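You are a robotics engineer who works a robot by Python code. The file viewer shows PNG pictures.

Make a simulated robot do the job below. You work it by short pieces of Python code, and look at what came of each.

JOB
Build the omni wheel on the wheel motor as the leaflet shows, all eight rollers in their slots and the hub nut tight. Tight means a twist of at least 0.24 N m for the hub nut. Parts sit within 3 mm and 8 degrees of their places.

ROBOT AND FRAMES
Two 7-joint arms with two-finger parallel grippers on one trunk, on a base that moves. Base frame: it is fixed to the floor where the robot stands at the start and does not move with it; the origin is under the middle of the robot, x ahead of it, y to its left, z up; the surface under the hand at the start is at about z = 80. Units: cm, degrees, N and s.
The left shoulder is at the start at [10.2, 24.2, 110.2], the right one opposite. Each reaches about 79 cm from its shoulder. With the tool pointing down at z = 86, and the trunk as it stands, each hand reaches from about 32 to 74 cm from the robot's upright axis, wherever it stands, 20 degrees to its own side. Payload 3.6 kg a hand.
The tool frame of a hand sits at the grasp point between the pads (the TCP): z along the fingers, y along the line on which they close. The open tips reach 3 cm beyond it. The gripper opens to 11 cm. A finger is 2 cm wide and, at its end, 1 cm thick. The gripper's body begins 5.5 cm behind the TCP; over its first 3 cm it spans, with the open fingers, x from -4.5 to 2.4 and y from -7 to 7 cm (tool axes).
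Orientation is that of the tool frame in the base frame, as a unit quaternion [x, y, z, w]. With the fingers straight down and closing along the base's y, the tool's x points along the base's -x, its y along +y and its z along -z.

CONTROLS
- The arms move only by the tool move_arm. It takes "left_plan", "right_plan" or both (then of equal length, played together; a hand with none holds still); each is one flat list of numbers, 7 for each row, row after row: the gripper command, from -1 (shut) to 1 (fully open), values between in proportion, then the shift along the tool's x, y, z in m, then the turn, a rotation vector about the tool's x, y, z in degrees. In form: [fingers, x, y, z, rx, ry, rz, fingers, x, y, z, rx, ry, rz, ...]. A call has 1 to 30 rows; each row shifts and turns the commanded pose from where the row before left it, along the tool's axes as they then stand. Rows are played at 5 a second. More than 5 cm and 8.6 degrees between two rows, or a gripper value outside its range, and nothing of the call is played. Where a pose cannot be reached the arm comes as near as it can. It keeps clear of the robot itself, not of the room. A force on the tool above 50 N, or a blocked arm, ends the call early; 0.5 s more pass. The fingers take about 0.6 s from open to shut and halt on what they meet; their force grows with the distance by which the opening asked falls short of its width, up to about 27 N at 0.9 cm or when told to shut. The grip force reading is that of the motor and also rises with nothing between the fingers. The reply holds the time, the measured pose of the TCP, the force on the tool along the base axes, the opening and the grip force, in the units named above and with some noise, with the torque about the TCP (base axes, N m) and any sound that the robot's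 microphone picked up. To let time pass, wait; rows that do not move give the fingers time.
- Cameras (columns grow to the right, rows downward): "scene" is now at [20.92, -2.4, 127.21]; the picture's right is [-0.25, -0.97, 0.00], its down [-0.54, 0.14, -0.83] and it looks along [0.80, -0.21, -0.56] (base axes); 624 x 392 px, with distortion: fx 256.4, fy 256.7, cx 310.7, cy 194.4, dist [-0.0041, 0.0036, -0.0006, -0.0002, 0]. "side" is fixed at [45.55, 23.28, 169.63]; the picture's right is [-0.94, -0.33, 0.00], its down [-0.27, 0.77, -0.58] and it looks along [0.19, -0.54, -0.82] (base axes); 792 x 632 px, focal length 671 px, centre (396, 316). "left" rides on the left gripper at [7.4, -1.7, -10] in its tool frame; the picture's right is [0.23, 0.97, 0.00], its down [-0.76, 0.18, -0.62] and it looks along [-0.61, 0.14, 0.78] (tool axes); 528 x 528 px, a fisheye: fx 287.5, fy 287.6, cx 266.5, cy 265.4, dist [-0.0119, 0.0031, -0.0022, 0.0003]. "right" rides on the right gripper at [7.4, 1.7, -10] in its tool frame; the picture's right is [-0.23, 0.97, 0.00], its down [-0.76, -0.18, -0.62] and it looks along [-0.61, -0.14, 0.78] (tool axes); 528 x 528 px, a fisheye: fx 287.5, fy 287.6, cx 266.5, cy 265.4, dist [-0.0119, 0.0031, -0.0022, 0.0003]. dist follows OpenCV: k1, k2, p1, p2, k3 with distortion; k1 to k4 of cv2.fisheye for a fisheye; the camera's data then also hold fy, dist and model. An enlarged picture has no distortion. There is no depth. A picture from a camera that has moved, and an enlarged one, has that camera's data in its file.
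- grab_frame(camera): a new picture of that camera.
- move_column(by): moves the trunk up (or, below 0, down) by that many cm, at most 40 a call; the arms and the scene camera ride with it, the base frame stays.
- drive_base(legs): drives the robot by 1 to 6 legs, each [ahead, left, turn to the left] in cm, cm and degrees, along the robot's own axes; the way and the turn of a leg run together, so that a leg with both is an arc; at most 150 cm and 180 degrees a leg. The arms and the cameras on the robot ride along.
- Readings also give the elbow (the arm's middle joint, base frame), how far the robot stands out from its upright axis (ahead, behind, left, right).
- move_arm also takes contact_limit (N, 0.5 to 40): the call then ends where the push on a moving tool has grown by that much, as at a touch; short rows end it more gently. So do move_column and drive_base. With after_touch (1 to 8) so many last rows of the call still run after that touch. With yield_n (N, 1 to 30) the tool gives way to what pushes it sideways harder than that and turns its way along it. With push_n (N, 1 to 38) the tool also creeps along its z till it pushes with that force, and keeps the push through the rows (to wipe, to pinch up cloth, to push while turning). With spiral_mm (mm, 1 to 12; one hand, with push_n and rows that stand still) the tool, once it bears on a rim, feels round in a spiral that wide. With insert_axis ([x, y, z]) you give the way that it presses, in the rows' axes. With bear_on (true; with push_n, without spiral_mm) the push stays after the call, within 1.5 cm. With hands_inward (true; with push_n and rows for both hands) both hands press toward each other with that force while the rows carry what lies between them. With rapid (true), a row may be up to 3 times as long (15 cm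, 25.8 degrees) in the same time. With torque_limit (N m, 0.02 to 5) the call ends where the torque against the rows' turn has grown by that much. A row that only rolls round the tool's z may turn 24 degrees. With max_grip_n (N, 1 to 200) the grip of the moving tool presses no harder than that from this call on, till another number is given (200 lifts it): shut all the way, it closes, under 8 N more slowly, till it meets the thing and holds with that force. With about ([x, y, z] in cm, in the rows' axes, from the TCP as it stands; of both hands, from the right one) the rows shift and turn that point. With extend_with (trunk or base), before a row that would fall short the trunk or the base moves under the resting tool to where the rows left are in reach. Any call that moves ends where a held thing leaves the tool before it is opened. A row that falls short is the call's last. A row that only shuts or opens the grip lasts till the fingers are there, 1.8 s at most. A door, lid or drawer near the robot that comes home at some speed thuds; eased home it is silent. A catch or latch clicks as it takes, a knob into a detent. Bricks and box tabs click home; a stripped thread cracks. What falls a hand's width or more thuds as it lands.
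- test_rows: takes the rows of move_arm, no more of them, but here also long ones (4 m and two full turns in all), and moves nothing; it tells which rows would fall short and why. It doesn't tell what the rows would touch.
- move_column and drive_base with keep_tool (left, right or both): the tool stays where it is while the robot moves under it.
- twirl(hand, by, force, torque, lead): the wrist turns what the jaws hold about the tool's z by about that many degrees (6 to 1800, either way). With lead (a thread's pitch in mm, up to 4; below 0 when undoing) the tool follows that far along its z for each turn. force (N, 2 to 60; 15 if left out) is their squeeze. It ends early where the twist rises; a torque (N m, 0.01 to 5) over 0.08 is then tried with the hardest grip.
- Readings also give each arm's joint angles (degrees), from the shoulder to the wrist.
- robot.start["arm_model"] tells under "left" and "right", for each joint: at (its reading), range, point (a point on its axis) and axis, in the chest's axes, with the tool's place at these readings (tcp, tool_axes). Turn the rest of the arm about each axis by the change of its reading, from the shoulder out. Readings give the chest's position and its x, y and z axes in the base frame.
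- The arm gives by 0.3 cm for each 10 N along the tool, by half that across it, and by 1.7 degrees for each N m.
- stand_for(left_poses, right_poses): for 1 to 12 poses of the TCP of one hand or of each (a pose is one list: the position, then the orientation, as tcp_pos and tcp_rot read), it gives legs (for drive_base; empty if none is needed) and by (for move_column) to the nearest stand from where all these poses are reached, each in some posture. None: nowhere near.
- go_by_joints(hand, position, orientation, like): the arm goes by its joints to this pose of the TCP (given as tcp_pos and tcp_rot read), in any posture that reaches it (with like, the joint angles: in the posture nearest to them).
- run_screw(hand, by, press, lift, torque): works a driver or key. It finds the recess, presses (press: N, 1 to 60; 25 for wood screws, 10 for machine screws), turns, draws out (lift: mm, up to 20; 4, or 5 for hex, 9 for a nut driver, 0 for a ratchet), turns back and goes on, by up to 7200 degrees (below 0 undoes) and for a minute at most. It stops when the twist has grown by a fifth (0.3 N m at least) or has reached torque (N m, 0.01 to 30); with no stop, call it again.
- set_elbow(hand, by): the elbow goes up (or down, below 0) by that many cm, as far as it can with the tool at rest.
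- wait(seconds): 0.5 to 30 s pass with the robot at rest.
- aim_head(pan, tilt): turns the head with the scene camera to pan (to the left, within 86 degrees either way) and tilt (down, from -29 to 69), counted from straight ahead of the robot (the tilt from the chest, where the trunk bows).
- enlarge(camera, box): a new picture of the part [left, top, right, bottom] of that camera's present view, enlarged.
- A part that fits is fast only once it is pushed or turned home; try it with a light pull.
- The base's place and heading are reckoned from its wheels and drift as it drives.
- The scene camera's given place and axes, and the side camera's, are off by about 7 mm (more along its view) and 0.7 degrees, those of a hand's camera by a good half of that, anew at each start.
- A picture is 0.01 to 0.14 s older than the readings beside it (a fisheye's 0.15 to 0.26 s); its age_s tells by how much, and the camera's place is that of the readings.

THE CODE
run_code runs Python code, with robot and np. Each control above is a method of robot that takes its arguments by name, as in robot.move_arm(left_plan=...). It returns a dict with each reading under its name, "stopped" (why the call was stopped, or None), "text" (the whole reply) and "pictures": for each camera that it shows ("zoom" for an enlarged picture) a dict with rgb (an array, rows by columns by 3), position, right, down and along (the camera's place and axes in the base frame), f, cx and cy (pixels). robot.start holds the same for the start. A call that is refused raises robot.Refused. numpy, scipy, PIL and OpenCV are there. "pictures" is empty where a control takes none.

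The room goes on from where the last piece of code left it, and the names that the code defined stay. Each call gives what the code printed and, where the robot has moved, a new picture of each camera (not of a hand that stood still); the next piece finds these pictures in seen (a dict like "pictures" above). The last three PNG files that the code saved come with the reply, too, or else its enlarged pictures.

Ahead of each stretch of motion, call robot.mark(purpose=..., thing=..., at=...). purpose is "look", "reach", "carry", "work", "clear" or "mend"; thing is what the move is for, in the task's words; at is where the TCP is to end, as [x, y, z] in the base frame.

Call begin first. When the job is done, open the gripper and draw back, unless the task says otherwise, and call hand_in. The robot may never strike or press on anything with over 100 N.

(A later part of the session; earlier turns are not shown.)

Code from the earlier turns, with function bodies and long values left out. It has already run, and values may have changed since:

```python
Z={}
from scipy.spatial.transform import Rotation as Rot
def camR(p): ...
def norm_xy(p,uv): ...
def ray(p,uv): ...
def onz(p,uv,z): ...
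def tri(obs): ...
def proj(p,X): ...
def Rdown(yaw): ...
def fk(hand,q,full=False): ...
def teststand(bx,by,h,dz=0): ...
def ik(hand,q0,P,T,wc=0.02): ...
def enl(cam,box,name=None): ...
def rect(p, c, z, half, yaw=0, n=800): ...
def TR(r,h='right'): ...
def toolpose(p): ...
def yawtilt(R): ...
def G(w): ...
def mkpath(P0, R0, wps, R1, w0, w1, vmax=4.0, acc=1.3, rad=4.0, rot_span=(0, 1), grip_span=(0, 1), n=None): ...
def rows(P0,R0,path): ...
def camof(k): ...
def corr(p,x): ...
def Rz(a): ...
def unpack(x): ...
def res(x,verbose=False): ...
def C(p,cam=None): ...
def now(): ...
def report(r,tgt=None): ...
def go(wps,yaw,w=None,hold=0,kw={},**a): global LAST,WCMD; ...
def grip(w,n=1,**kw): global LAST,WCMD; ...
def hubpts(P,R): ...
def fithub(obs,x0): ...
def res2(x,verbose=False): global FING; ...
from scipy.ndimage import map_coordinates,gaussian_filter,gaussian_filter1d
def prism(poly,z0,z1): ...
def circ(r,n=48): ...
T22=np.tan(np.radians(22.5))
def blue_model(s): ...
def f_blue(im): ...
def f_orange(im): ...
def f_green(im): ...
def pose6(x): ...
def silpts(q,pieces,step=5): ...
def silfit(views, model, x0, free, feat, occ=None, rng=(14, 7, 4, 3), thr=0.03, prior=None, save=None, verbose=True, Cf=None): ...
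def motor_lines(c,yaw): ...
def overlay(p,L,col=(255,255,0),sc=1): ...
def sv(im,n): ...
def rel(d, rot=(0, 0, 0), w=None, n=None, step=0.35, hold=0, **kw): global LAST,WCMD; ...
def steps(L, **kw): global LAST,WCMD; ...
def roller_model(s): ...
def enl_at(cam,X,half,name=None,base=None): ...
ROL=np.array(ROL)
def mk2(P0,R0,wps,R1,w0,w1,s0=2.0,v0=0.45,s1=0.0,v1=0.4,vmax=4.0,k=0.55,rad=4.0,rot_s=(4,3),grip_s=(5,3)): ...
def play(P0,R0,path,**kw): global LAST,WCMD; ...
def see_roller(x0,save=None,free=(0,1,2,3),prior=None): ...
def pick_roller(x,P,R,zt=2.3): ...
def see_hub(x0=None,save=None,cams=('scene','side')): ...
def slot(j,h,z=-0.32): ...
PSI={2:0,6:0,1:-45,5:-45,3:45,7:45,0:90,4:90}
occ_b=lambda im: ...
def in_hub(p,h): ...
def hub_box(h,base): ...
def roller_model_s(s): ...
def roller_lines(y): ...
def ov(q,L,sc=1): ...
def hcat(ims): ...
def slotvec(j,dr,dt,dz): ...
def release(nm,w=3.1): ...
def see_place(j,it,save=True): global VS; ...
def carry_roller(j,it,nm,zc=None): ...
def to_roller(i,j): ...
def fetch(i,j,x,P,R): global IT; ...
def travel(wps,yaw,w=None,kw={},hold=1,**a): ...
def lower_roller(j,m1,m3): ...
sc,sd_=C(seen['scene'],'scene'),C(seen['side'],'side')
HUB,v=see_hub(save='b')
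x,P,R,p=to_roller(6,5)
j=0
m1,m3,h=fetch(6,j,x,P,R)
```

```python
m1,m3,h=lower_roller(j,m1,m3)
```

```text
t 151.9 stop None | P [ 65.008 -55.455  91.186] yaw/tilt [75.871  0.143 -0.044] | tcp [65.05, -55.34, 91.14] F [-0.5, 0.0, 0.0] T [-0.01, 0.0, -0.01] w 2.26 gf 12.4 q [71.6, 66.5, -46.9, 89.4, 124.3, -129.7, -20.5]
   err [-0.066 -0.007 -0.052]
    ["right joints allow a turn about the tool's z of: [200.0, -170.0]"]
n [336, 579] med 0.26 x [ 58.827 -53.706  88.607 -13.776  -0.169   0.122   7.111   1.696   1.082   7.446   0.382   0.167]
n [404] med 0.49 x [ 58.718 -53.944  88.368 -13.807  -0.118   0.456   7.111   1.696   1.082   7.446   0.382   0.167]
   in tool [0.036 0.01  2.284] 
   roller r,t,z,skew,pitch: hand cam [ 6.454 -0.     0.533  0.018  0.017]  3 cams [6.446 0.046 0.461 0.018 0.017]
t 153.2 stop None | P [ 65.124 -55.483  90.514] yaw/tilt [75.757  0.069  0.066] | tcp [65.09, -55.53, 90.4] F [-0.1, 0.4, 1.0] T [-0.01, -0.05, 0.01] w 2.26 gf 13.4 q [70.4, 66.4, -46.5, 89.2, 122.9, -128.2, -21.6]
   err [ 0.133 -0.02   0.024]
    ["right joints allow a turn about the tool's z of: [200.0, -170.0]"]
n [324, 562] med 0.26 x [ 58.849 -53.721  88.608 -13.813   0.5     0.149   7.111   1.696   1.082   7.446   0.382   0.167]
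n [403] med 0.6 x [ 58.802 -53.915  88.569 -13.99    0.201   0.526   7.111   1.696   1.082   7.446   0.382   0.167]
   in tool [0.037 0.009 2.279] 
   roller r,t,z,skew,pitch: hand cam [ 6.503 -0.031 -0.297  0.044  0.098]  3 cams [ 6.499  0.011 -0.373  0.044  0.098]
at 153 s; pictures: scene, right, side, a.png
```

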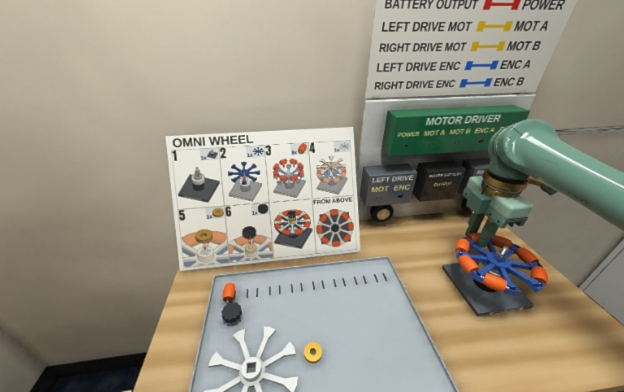

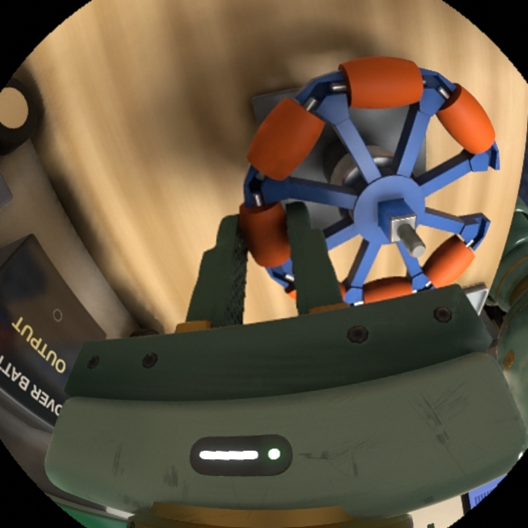

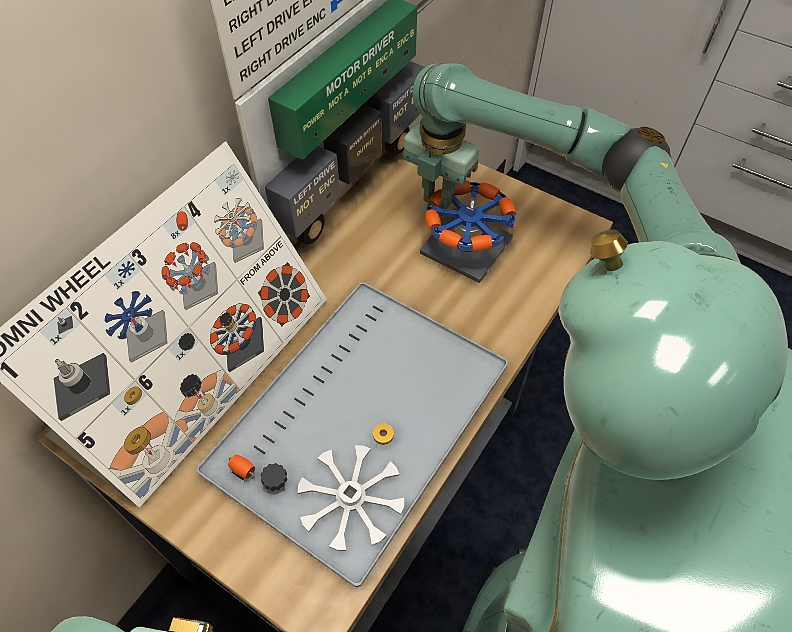

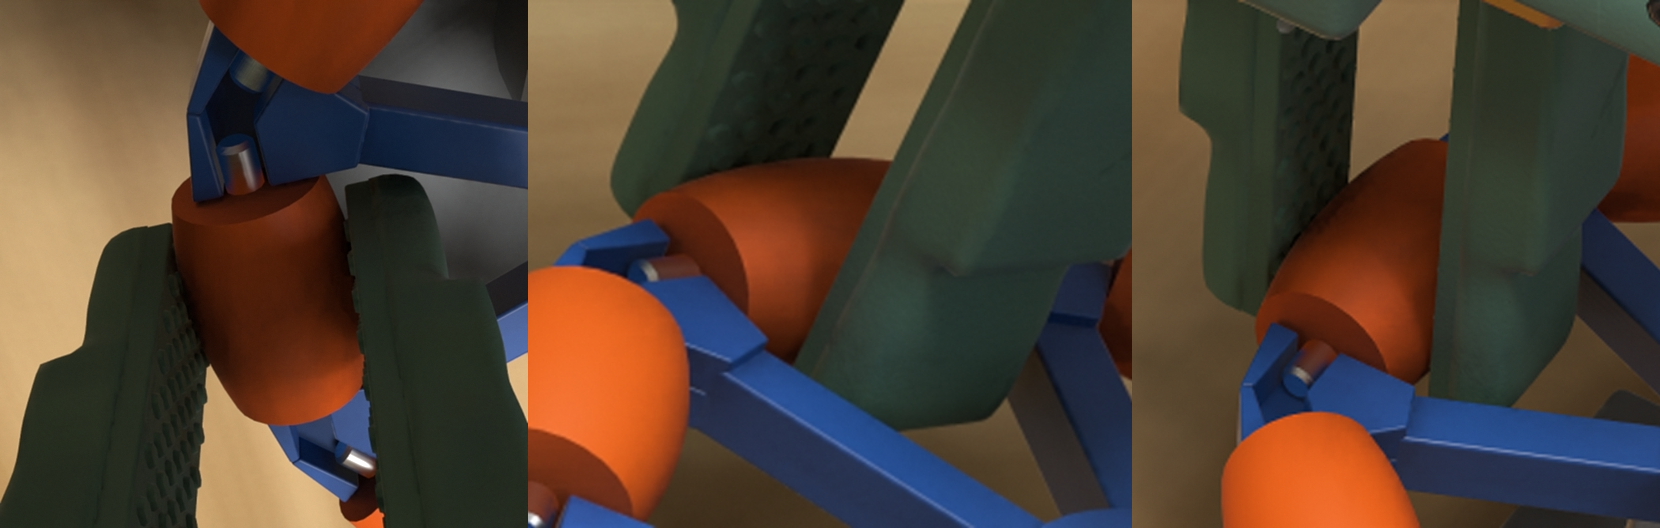

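```python
release('roller 7')
HUB,v=see_hub(save='b');assert np.abs(HUB[4:6]).max()<1
HUB[:3]=[58.84,-53.79,88.53];HUB[4:6]=[-.15,0]
ROL[7,1]-=.12
x,P,R,p=to_roller(7,0)
Z['r10_nut']=enl('right',[175,85,265,175])
j=4
m1,m3,h=fetch(7,j,x,P,R)
```

```text
t 153.8 stop None | P [ 65.107 -55.46   90.493] yaw/tilt [75.752  0.114  0.085] | tcp [65.08, -55.51, 90.39] F [0.3, 0.6, -0.1] T [-0.03, 0.01, -0.02] w 3.15 gf 0.0 q [70.4, 66.4, -46.6, 89.2, 122.9, -128.3, -21.6]
    ['right_mean force: [0.21, 0.19, 0.06]', "right joints allow a turn about the tool's z of: [200.0, -170.0]"]
n [323, 560] med 0.26 x [ 58.835 -53.725  88.587 -13.825  -0.162   0.114   7.111   1.696   1.082   7.446   0.382   0.167]
rows 29
t 159.8 stop None | P [76.961 -3.495 86.1  ] yaw/tilt [-13.983   0.114  -0.224] | tcp [76.91, -3.53, 86.24] F [-0.8, -0.4, -0.4] T [0.0, 0.01, 0.0] w 3.46 gf 0.0 q [96.9, -5.8, -90.0, 58.4, 117.8, -105.9, 103.7]
   err [-0.201  0.054 -0.2  ]
    ["right joints allow a turn about the tool's z of: [90.0, -280.0]"]
n [118] med 0.2 x [ 77.142  -3.737  81.532 -14.474   0.      0.      1.197   0.978   1.61 ]
   in tool [-0.238 -0.171  4.568] dyaw -0.49
t 161.5 stop None | P [77.158 -3.665 84.092] yaw/tilt [-14.464   0.137  -0.134] | tcp [77.21, -3.85, 84.02] F [-0.1, 0.8, 0.7] T [0.01, 0.0, -0.03] w 3.46 gf 0.1 q [94.6, -6.0, -90.4, 56.9, 115.1, -103.8, 102.1]
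   err [-0.014  0.083  0.11 ]
    ["right joints allow a turn about the tool's z of: [90.0, -280.0]"]
t 162.5 stop None | P [77.15  -3.762 84.069] yaw/tilt [-14.603  -0.034  -0.249] | tcp [77.17, -3.81, 84.05] F [-1.0, 0.1, -0.4] T [-0.03, 0.0, -0.02] w 2.23 gf 13.4 q [94.7, -6.0, -90.5, 57.2, 115.0, -103.8, 102.4]
    ['right_mean force: [0.11, 0.3, 0.25]', "right joints allow a turn about the tool's z of: [90.0, -280.0]"]
n [86] med 0.23 x [ 77.018  -3.726  81.659 -14.348  -0.015   0.      1.197   0.978   1.61 ]
   in tool [0.141 0.011 2.41 ] dyaw 0.25
rows 28
t 168.4 stop None | P [ 52.826 -52.346  92.148] yaw/tilt [75.956  0.036 -0.081] | tcp [52.73, -52.35, 92.34] F [-0.2, 0.4, -0.4] T [0.0, -0.01, 0.0] w 2.23 gf 13.1 q [79.5, 93.0, -65.0, 119.3, 127.4, -110.2, -22.0]
   err [ 0.19  -0.227 -0.376]
    ["right joints allow a turn about the tool's z of: [190.0, -150.0]"]
n [265, 495] med 0.5 x [ 58.839 -53.772  88.538 -13.834  -0.171  -0.062   7.111   1.696   1.082   7.446   0.382   0.167]
n [310] med 0.42 x [ 58.935 -53.969  88.365 -13.75    0.01    0.21    7.111   1.696   1.082   7.446   0.382   0.167]
   in tool [0.111 0.007 2.44 ] 
   roller r,t,z,skew,pitch: hand cam [ 6.329 -0.014  1.337  0.129 -0.102]  3 cams [ 6.379 -0.046  1.269  0.129 -0.102]
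at 168 s; pictures: scene, right, side, b.png, a.png
```

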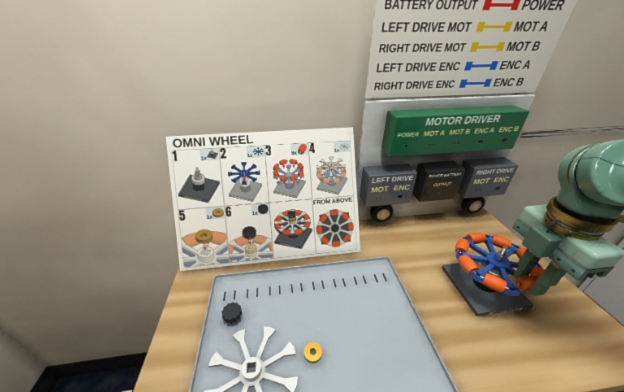

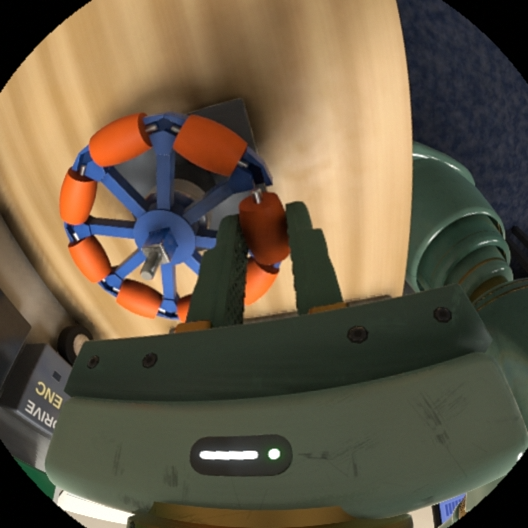

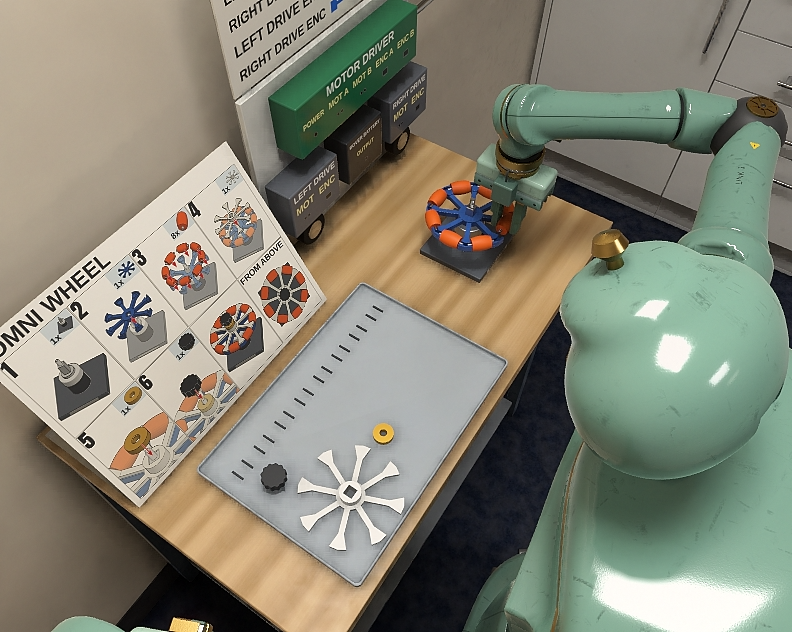

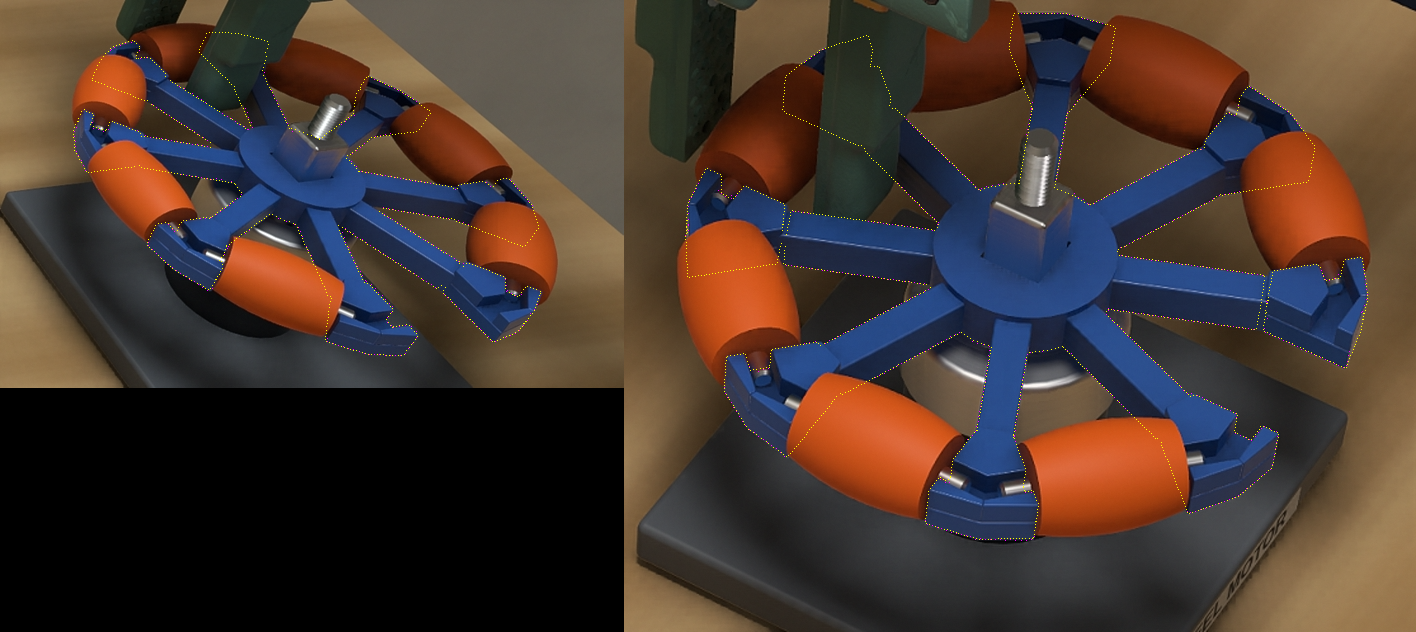

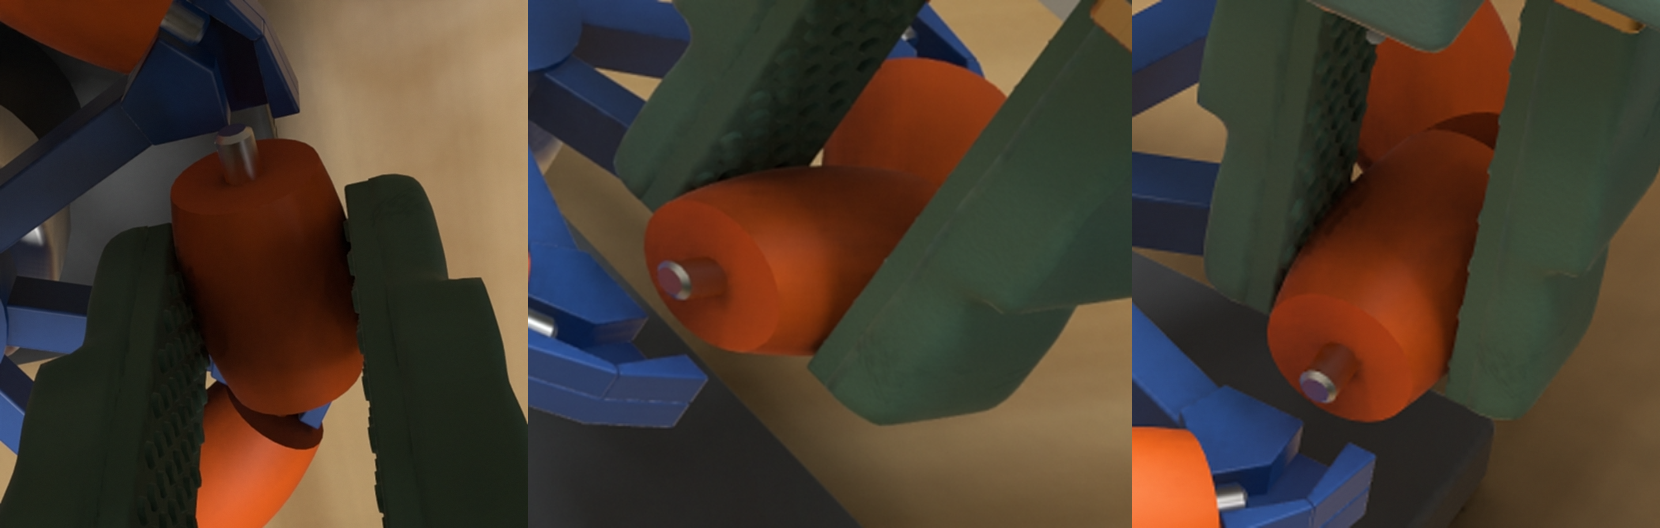

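```python
m1,m3,h=lower_roller(j,m1,m3)
Z['s_w2']=enl('side',[290,438,412,558]);Z['c_w2']=enl('scene',[200,320,305,392],'c')
X,e=tri([(C(seen['scene'],'scene'),(251,368)),(C(seen['side'],'side'),(350.5,492))]);print(X,e)
sv(rect(C(Z['s_w2']),X,80.7,8,-14.3,960),'b')
```

```text
t 170.1 stop None | P [ 52.534 -52.182  91.49 ] yaw/tilt [75.872  0.11   0.143] | tcp [52.44, -52.22, 91.55] F [0.4, 0.0, -0.1] T [0.0, 0.01, 0.01] w 2.23 gf 12.2 q [78.7, 93.2, -65.8, 119.6, 125.8, -108.3, -22.8]
   err [-0.22   0.174  0.145]
    ["right joints allow a turn about the tool's z of: [190.0, -150.0]"]
n [260, 487] med 0.5 x [ 58.841 -53.778  88.532 -13.83   -0.174  -0.078   7.111   1.696   1.082   7.446   0.382   0.167]
n [316] med 0.38 x [ 58.825 -53.913  88.571 -13.84    0.022   0.46    7.111   1.696   1.082   7.446   0.382   0.167]
   in tool [0.105 0.006 2.44 ] 
   roller r,t,z,skew,pitch: hand cam [ 6.536 -0.079  0.464  0.025  0.029]  3 cams [ 6.532 -0.061  0.504  0.025  0.029]
t 171.0 stop None | P [ 52.473 -52.318  90.803] yaw/tilt [75.992  0.091  0.068] | tcp [52.51, -52.44, 90.75] F [1.4, 0.4, 0.5] T [-0.02, -0.03, -0.01] w 2.23 gf 13.1 q [78.0, 93.3, -66.5, 119.5, 124.3, -106.6, -23.8]
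   err [-0.123 -0.084 -0.004]
    ["right joints allow a turn about the tool's z of: [190.0, -140.0]"]
n [259, 484] med 0.5 x [ 58.839 -53.774  88.536 -13.831  -0.176  -0.069   7.111   1.696   1.082   7.446   0.382   0.167]
n [308] med 0.4 x [ 58.644 -53.994  88.304 -13.734   0.005   0.28    7.111   1.696   1.082   7.446   0.382   0.167]
   in tool [0.108 0.006 2.437] 
   roller r,t,z,skew,pitch: hand cam [ 6.404 -0.057  0.053  0.024 -0.059]  3 cams [ 6.498 -0.12  -0.037  0.024 -0.059]
[61.408 -4.93  82.031] [0.009 0.009]
at 171 s; pictures: scene, right, side, a.png, c.png, b.png
```

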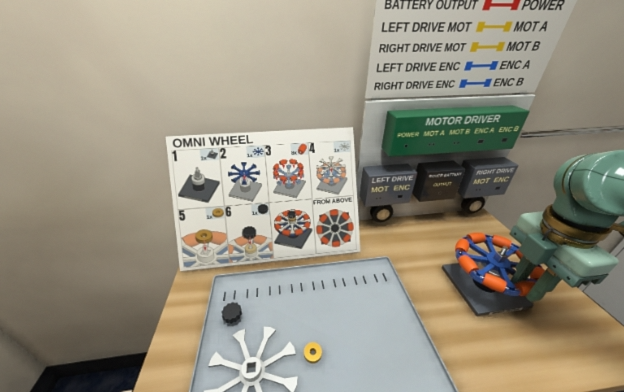

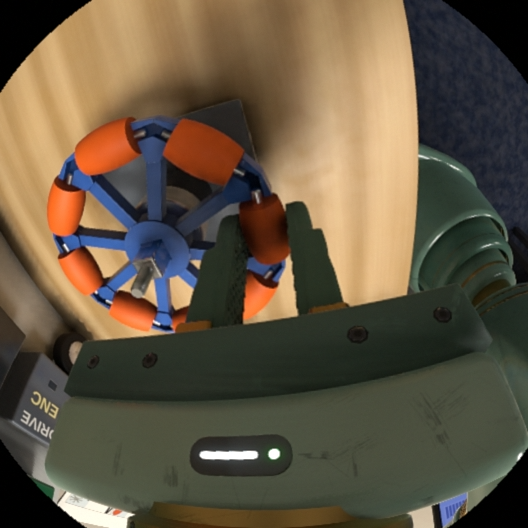

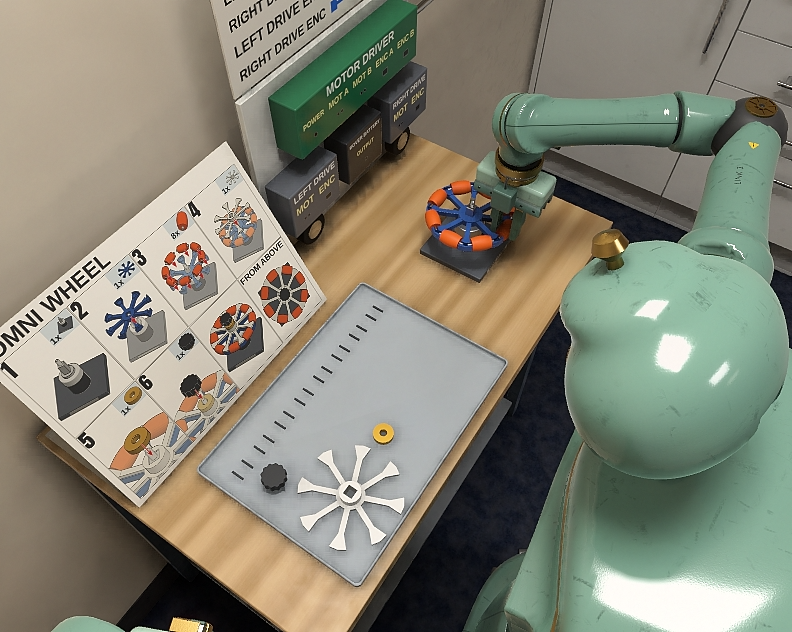

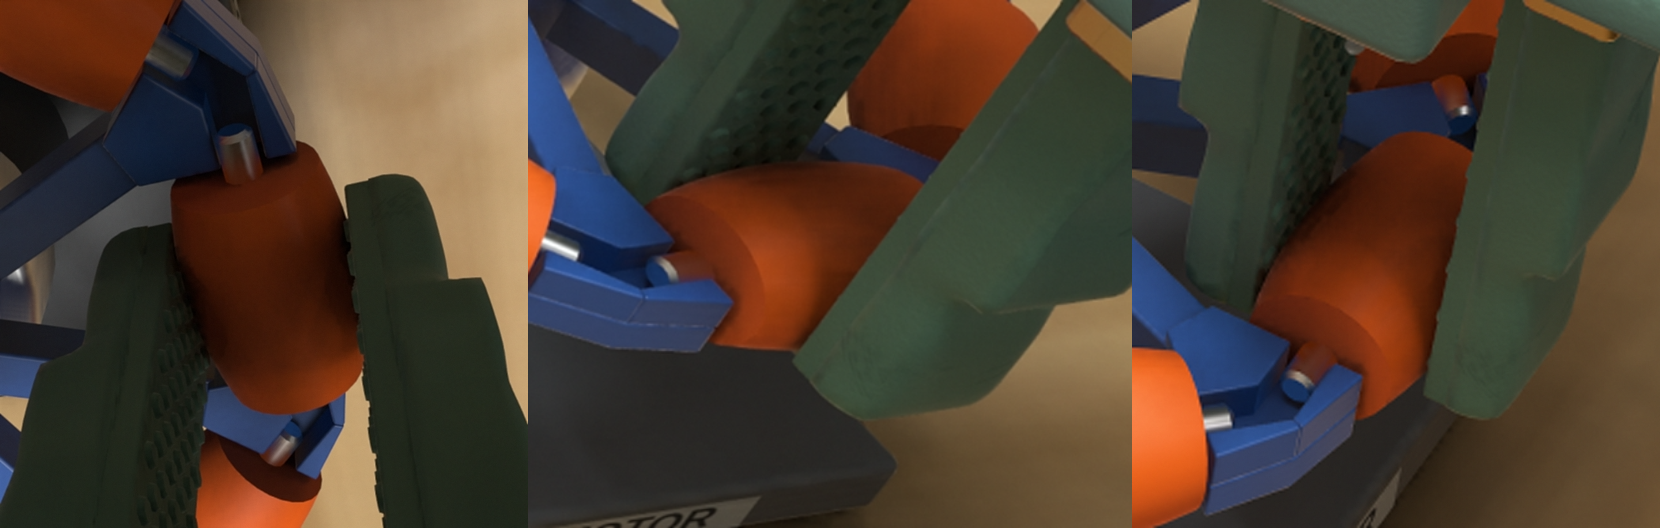

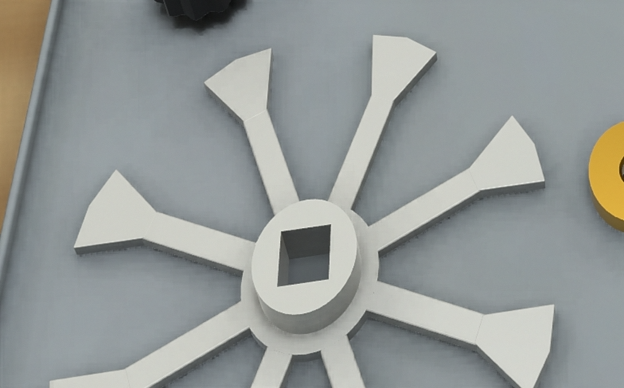

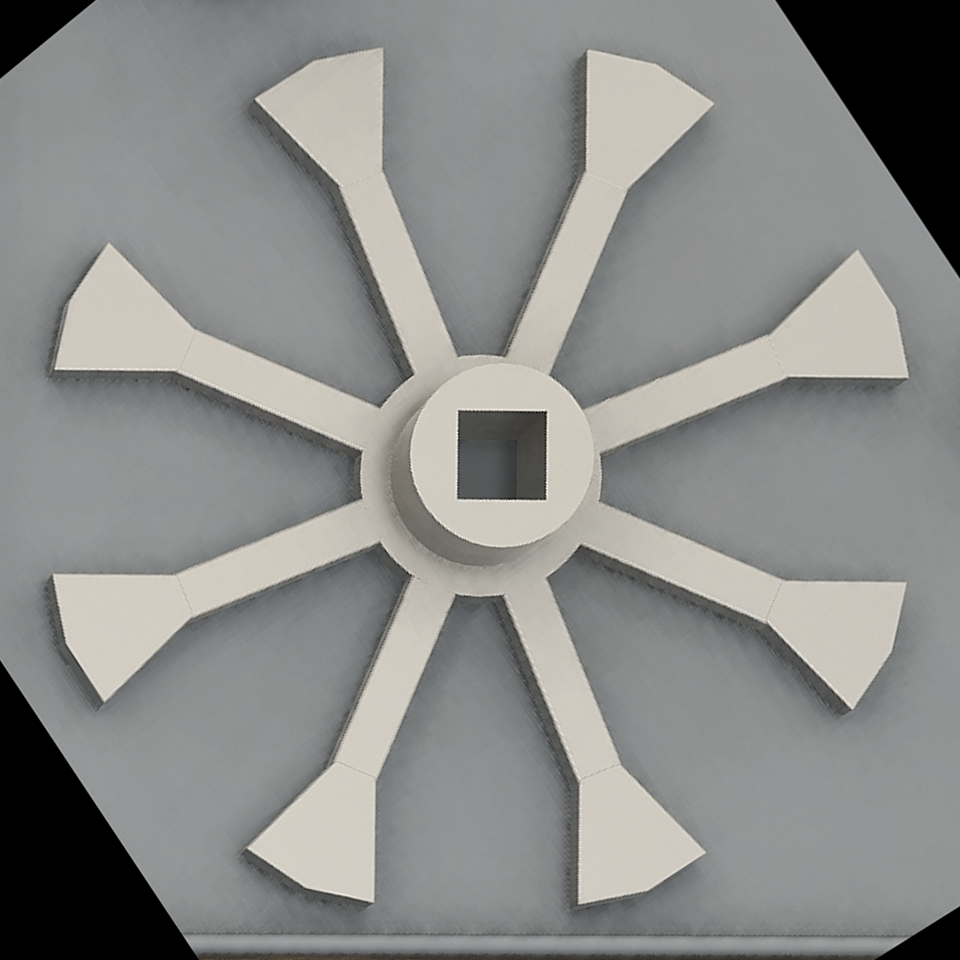

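```python
def white_model(s):
    ro,t,rap,sw=s;M=Rz(-22.5)[:2,:2]
    a=lambda r,tt:M@[r,tt];m=lambda p:[p[0],-p[1]]
    r0=(t+sw/np.cos(np.radians(22.5)))/T22
    one=[prism([[1.8,sw],[5.45,sw],[5.45,-sw],[1.8,-sw]],-.002,0),prism([a(r0,t),a(ro,t),[rap,0],m(a(ro,t)),m(a(r0,t))],-.002,0)]
    out=[prism(circ(2.0),-.002,0)]
    for k in range(8):out+=[v@Rz(22.5+45*k).T for v in one]
    return out
f_white=lambda im:np.log(im.astype(float)[...,0]+20)
WS=[7.11,1.7,7.44,.39]
xw=silfit([Z['c_w2'],Z['s_w2']],white_model,[61.45,-4.95,80.7,-14.8,0,0,*WS],[0,1,2,3,6,7,8,9],f_white,thr=.02,rng=(10,5,3),save='c')
print('boss top',tri([(C(Z['c_w2']),(304.5,255)),(C(Z['s_w2']),proj(C(Z['s_w2']),X*[1,1,0]+[0,0,80.7]+Rz(-14.3)@[25/60,-22.5/60,0])[0])]))
steps([([0.03,0,-.18],)],contact_limit=2.5)
release('roller 8')
P,R=now();robot.mark(purpose='reach',thing='white wheel hub',at=[float(xw[0]),float(xw[1]),83.95])
travel([[P[0],P[1],97.5],[*xw[:2],94],[*xw[:2],86.0]],xw[3],w=5.0,s0=1.6,s1=.6,v1=.33,rad=3,grip_s=(6,10),rot_s=(4,3))
Z['r11_w']=enl('right',[130,60,400,315])
xw1=silfit([Z['r11_w']],white_model,xw,range(6),f_white,thr=.02,save='a')
P,R=toolpose(Z['r11_w']);print('in tool',R.inv().apply(xw1[:3]-P))
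```

```text
n [525, 824] med 0.31 x [ 61.473  -4.957  80.711 -14.873   0.      0.      7.129   1.698   7.456   0.391]
boss top (array([61.474, -4.967, 82.047]), array([0.014, 0.014]))
t 171.6 stop None | P [ 52.729 -52.293  90.699] yaw/tilt [75.868  0.022  0.086] | tcp [52.74, -52.26, 90.62] F [-1.8, 0.3, 0.9] T [0.02, 0.01, 0.0] w 2.23 gf 13.6 q [77.9, 93.0, -66.5, 119.4, 124.1, -106.4, -23.8]
   err [0.226 0.026 0.076]
    ["right joints allow a turn about the tool's z of: [190.0, -140.0]"]
t 172.2 stop None | P [ 52.685 -52.177  90.588] yaw/tilt [75.976  0.03   0.08 ] | tcp [52.79, -52.26, 90.57] F [0.6, 0.7, -0.7] T [-0.01, 0.01, -0.02] w 3.12 gf 0.0 q [77.9, 92.9, -66.5, 119.3, 124.0, -106.4, -23.8]
    ['right_mean force: [-0.13, -0.26, 0.14]', "right joints allow a turn about the tool's z of: [190.0, -140.0]"]
rows 27
t 177.7 stop None | P [61.371 -4.991 86.055] yaw/tilt [-14.392  -0.024   0.128] | tcp [61.33, -4.94, 86.11] F [-0.7, 0.3, 0.4] T [-0.01, -0.01, -0.02] w 5.03 gf 0.1 q [96.6, 8.8, -93.0, 105.7, 116.4, -106.5, 137.3]
   err [-0.102 -0.034  0.055]
    ["right joints allow a turn about the tool's z of: [40.0, -340.0]"]
n [446] med 0.04 x [ 61.477  -5.218  80.597 -14.823  -0.242   0.102   7.129   1.698   7.456   0.391]
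in tool [-0.16  -0.206  5.458]
at 178 s; pictures: scene, right, side, c.png, a.png
```

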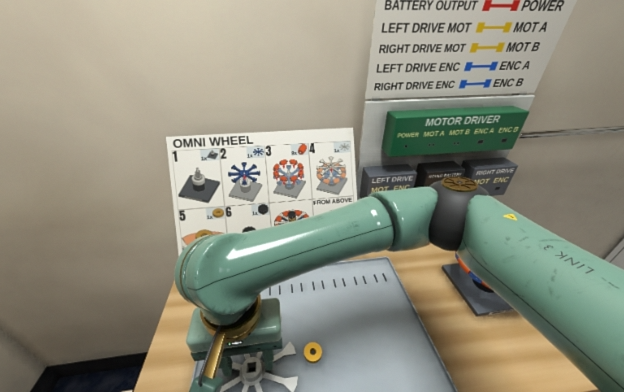

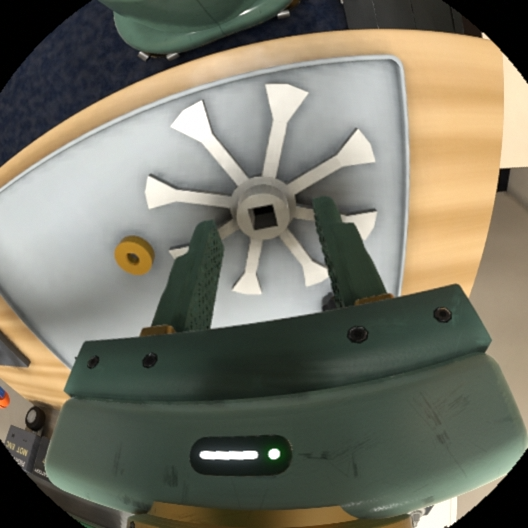

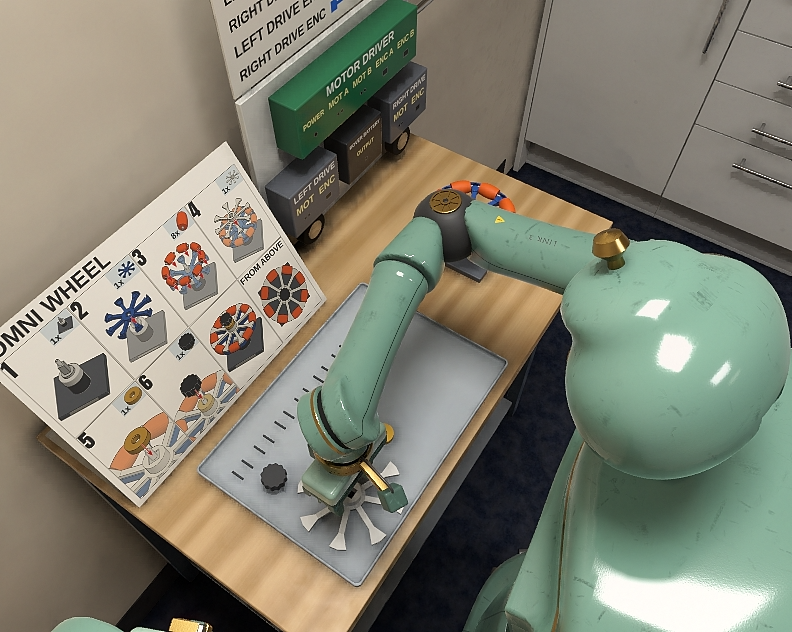

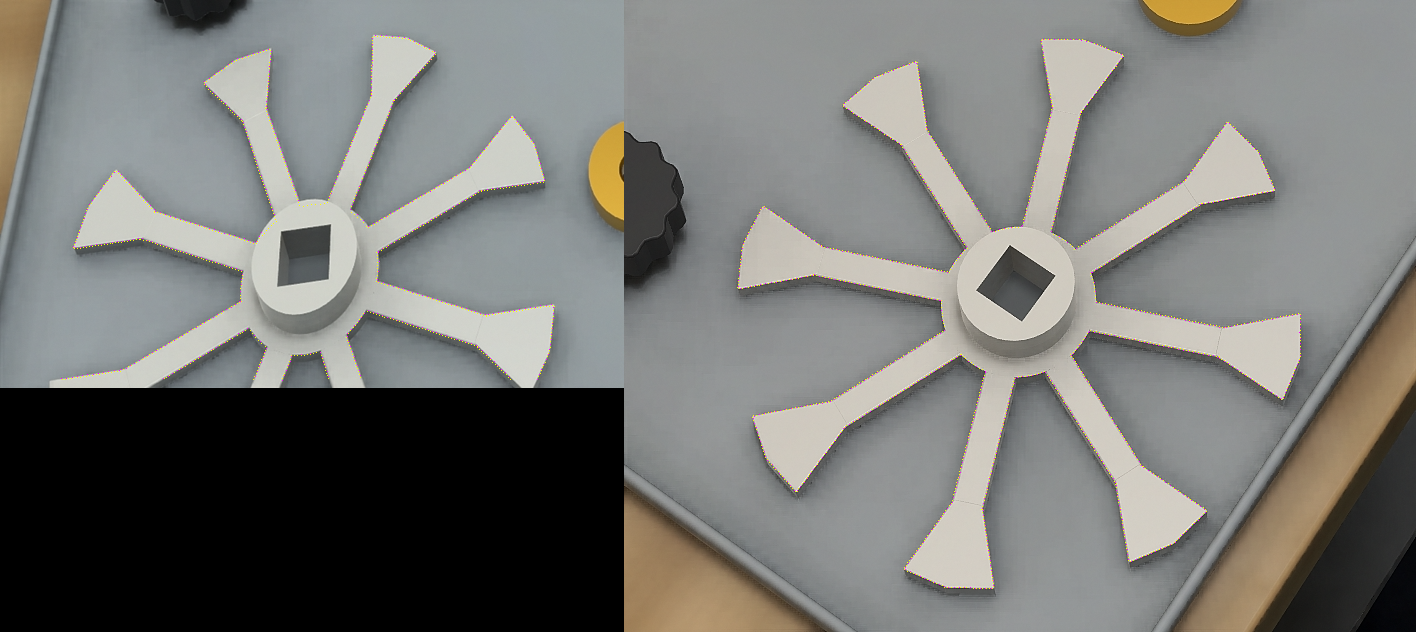

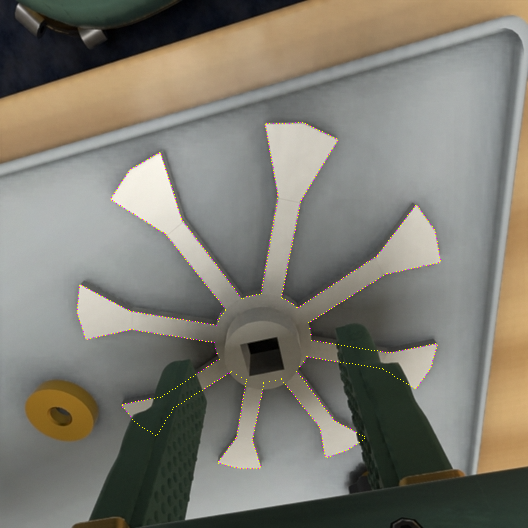

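```python
WS=xw[6:]
d=xw1[:3]-(P+R.apply([0.03,0.015,3.25]));print(d)
r=steps([([d[0]/2,d[1]/2,d[2]/6],[0,0,-.2],4.4)]*2+[([0,0,d[2]/6],)]*4,contact_limit=4)
assert r['stopped'] is None
grip(0,max_grip_n=20)
Z['r12_w']=enl('right',[115,70,410,330])
xw1=silfit([Z['r12_w']],white_model,xw1,range(6),f_white,thr=.02,save='a')
P,R=toolpose(Z['r12_w']);ITW=R.inv().apply(xw1[:3]-P);RW=R.inv()*Rot.from_matrix(pose6(xw1)[1]);print('in tool',ITW)
```

```text
[ 0.13  -0.256 -2.208]
t 179.3 stop None | P [61.559 -5.13  83.968] yaw/tilt [-14.938   0.08    0.038] | tcp [61.55, -5.16, 83.92] F [-0.2, -1.4, 0.0] T [-0.01, 0.01, -0.01] w 4.53 gf 0.0 q [93.9, 9.1, -94.2, 104.7, 112.8, -105.1, 136.2]
   err [0.059 0.117 0.121]
    ["right joints allow a turn about the tool's z of: [40.0, -330.0]"]
t 180.8 stop None | P [61.56  -5.138 83.972] yaw/tilt [-14.953   0.184  -0.054] | tcp [61.56, -5.17, 83.92] F [-0.1, 0.3, -0.4] T [0.03, 0.01, 0.0] w 2.92 gf 15.8 q [94.0, 9.0, -94.3, 104.6, 113.0, -105.1, 136.2]
    ['right_mean force: [0.07, -0.05, 0.23]', "right joints allow a turn about the tool's z of: [40.0, -330.0]"]
n [419] med 0.01 x [ 61.448  -5.107  80.948 -14.864  -0.211   0.035   7.129   1.698   7.456   0.391]
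in tool [0.108 0.007 3.025]
at 181 s; pictures: scene, right, side, a.png
```

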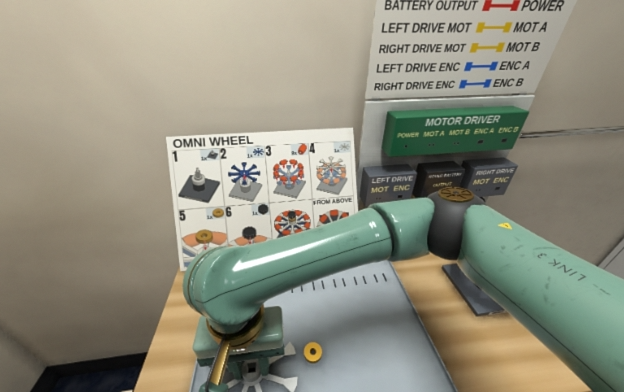

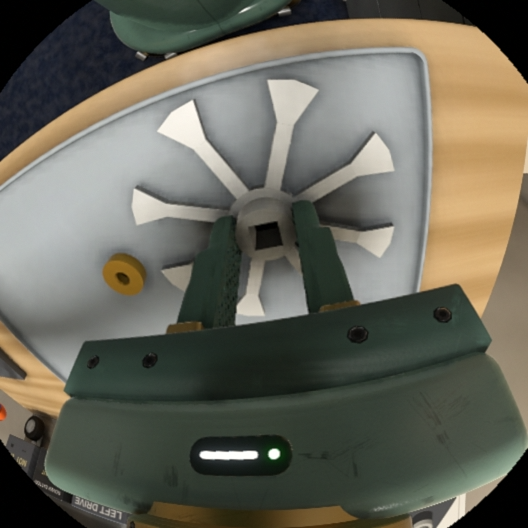

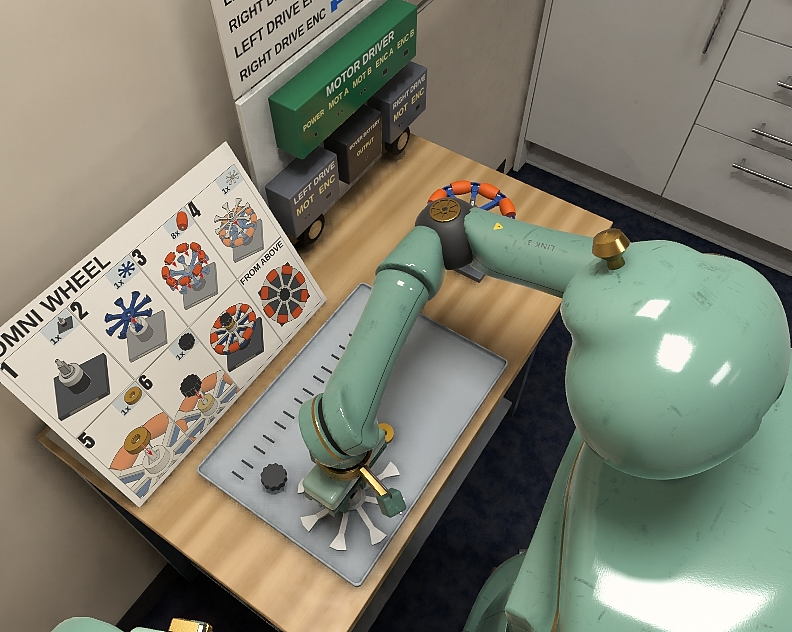

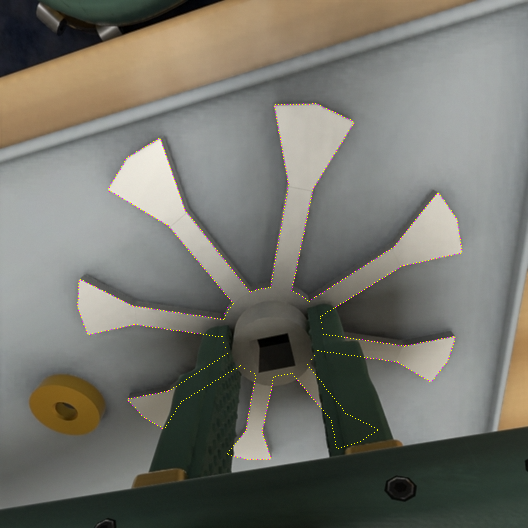

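```python
yaw=-13.9;T=np.array([58.85,-53.8,93.3])-Rdown(yaw).apply(ITW)
robot.mark(purpose='carry',thing='white wheel hub',at=[float(T[0]),float(T[1]),92.0])
P,R=now()
travel([[P[0],P[1],97],[T[0],T[1],99.5],T],yaw,s0=1.0,s1=0.4,v1=.33,rad=4,rot_s=(4.5,2.5),hold=2)
def see_white(save=True):
    ph=enl('right',[115,70,410,330]);P,R=toolpose(ph)
    x0=np.r_[P+R.apply(ITW),(R*RW).as_euler('zyx',degrees=True),WS]
    fw_=lambda im:np.log(im.astype(float).min(2)+20)
    w=silfit([ph],white_model,x0,range(6),fw_,thr=.02,rng=(5,3,3),save='a')
    v=[enl('scene',[452,212,565,300]),enl('side',[418,158,528,258])]
    occ=lambda im:occ_b(im)|(gaussian_filter(im.min(2).astype(float),1)>125)
    hf=silfit(v,blue_model,HUB,range(6),f_blue,occ=occ,rng=(6,4,3))
    h=silfit([ph],blue_model,hf,range(6),f_blue,occ=occ,rng=(8,5,3),save='b')
    wf=silfit(v,white_model,w,range(6),fw_,thr=.02,rng=(10,5,3),save='c')
    print('white - blue: hand cam',w[:6]-h[:6],' fixed',wf[:6]-hf[:6])
    return w,h,wf,hf,ph,v
w,h,wf,hf,ph,v=see_white()
```

```text
rows 27
t 186.3 stop None | P [ 58.812 -53.977  96.044] yaw/tilt [-14.132  -0.225   0.209] | tcp [58.84, -53.97, 96.03] F [1.3, -0.7, -0.9] T [0.02, 0.02, -0.02] w 2.92 gf 15.8 q [101.5, 81.7, -79.0, 104.9, 134.5, -122.4, 71.6]
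   err [-0.141 -0.144 -0.281]
    ['right_mean force: [-0.16, 0.15, -0.93]', "right joints allow a turn about the tool's z of: [100.0, -250.0]"]
n [403] med 0.26 x [ 58.724 -53.932  93.03  -13.992  -0.607   0.376   7.129   1.698   7.456   0.391]
n [208, 328] med 0.36 x [ 58.864 -53.792  88.507 -14.293  -0.101  -0.031   7.111   1.696   1.082   7.446   0.382   0.167]
n [163] med 0.36 x [ 58.882 -53.821  88.536 -14.078   0.633   0.966   7.111   1.696   1.082   7.446   0.382   0.167]
n [384, 595] med 0.48 x [ 58.705 -53.849  93.057 -14.039  -0.471   0.231   7.129   1.698   7.456   0.391]
white - blue: hand cam [-0.158 -0.11   4.494  0.086 -1.24  -0.59 ]  fixed [-0.158 -0.057  4.55   0.254 -0.37   0.262]
at 186 s; pictures: scene, right, side, a.png, b.png, c.png
```

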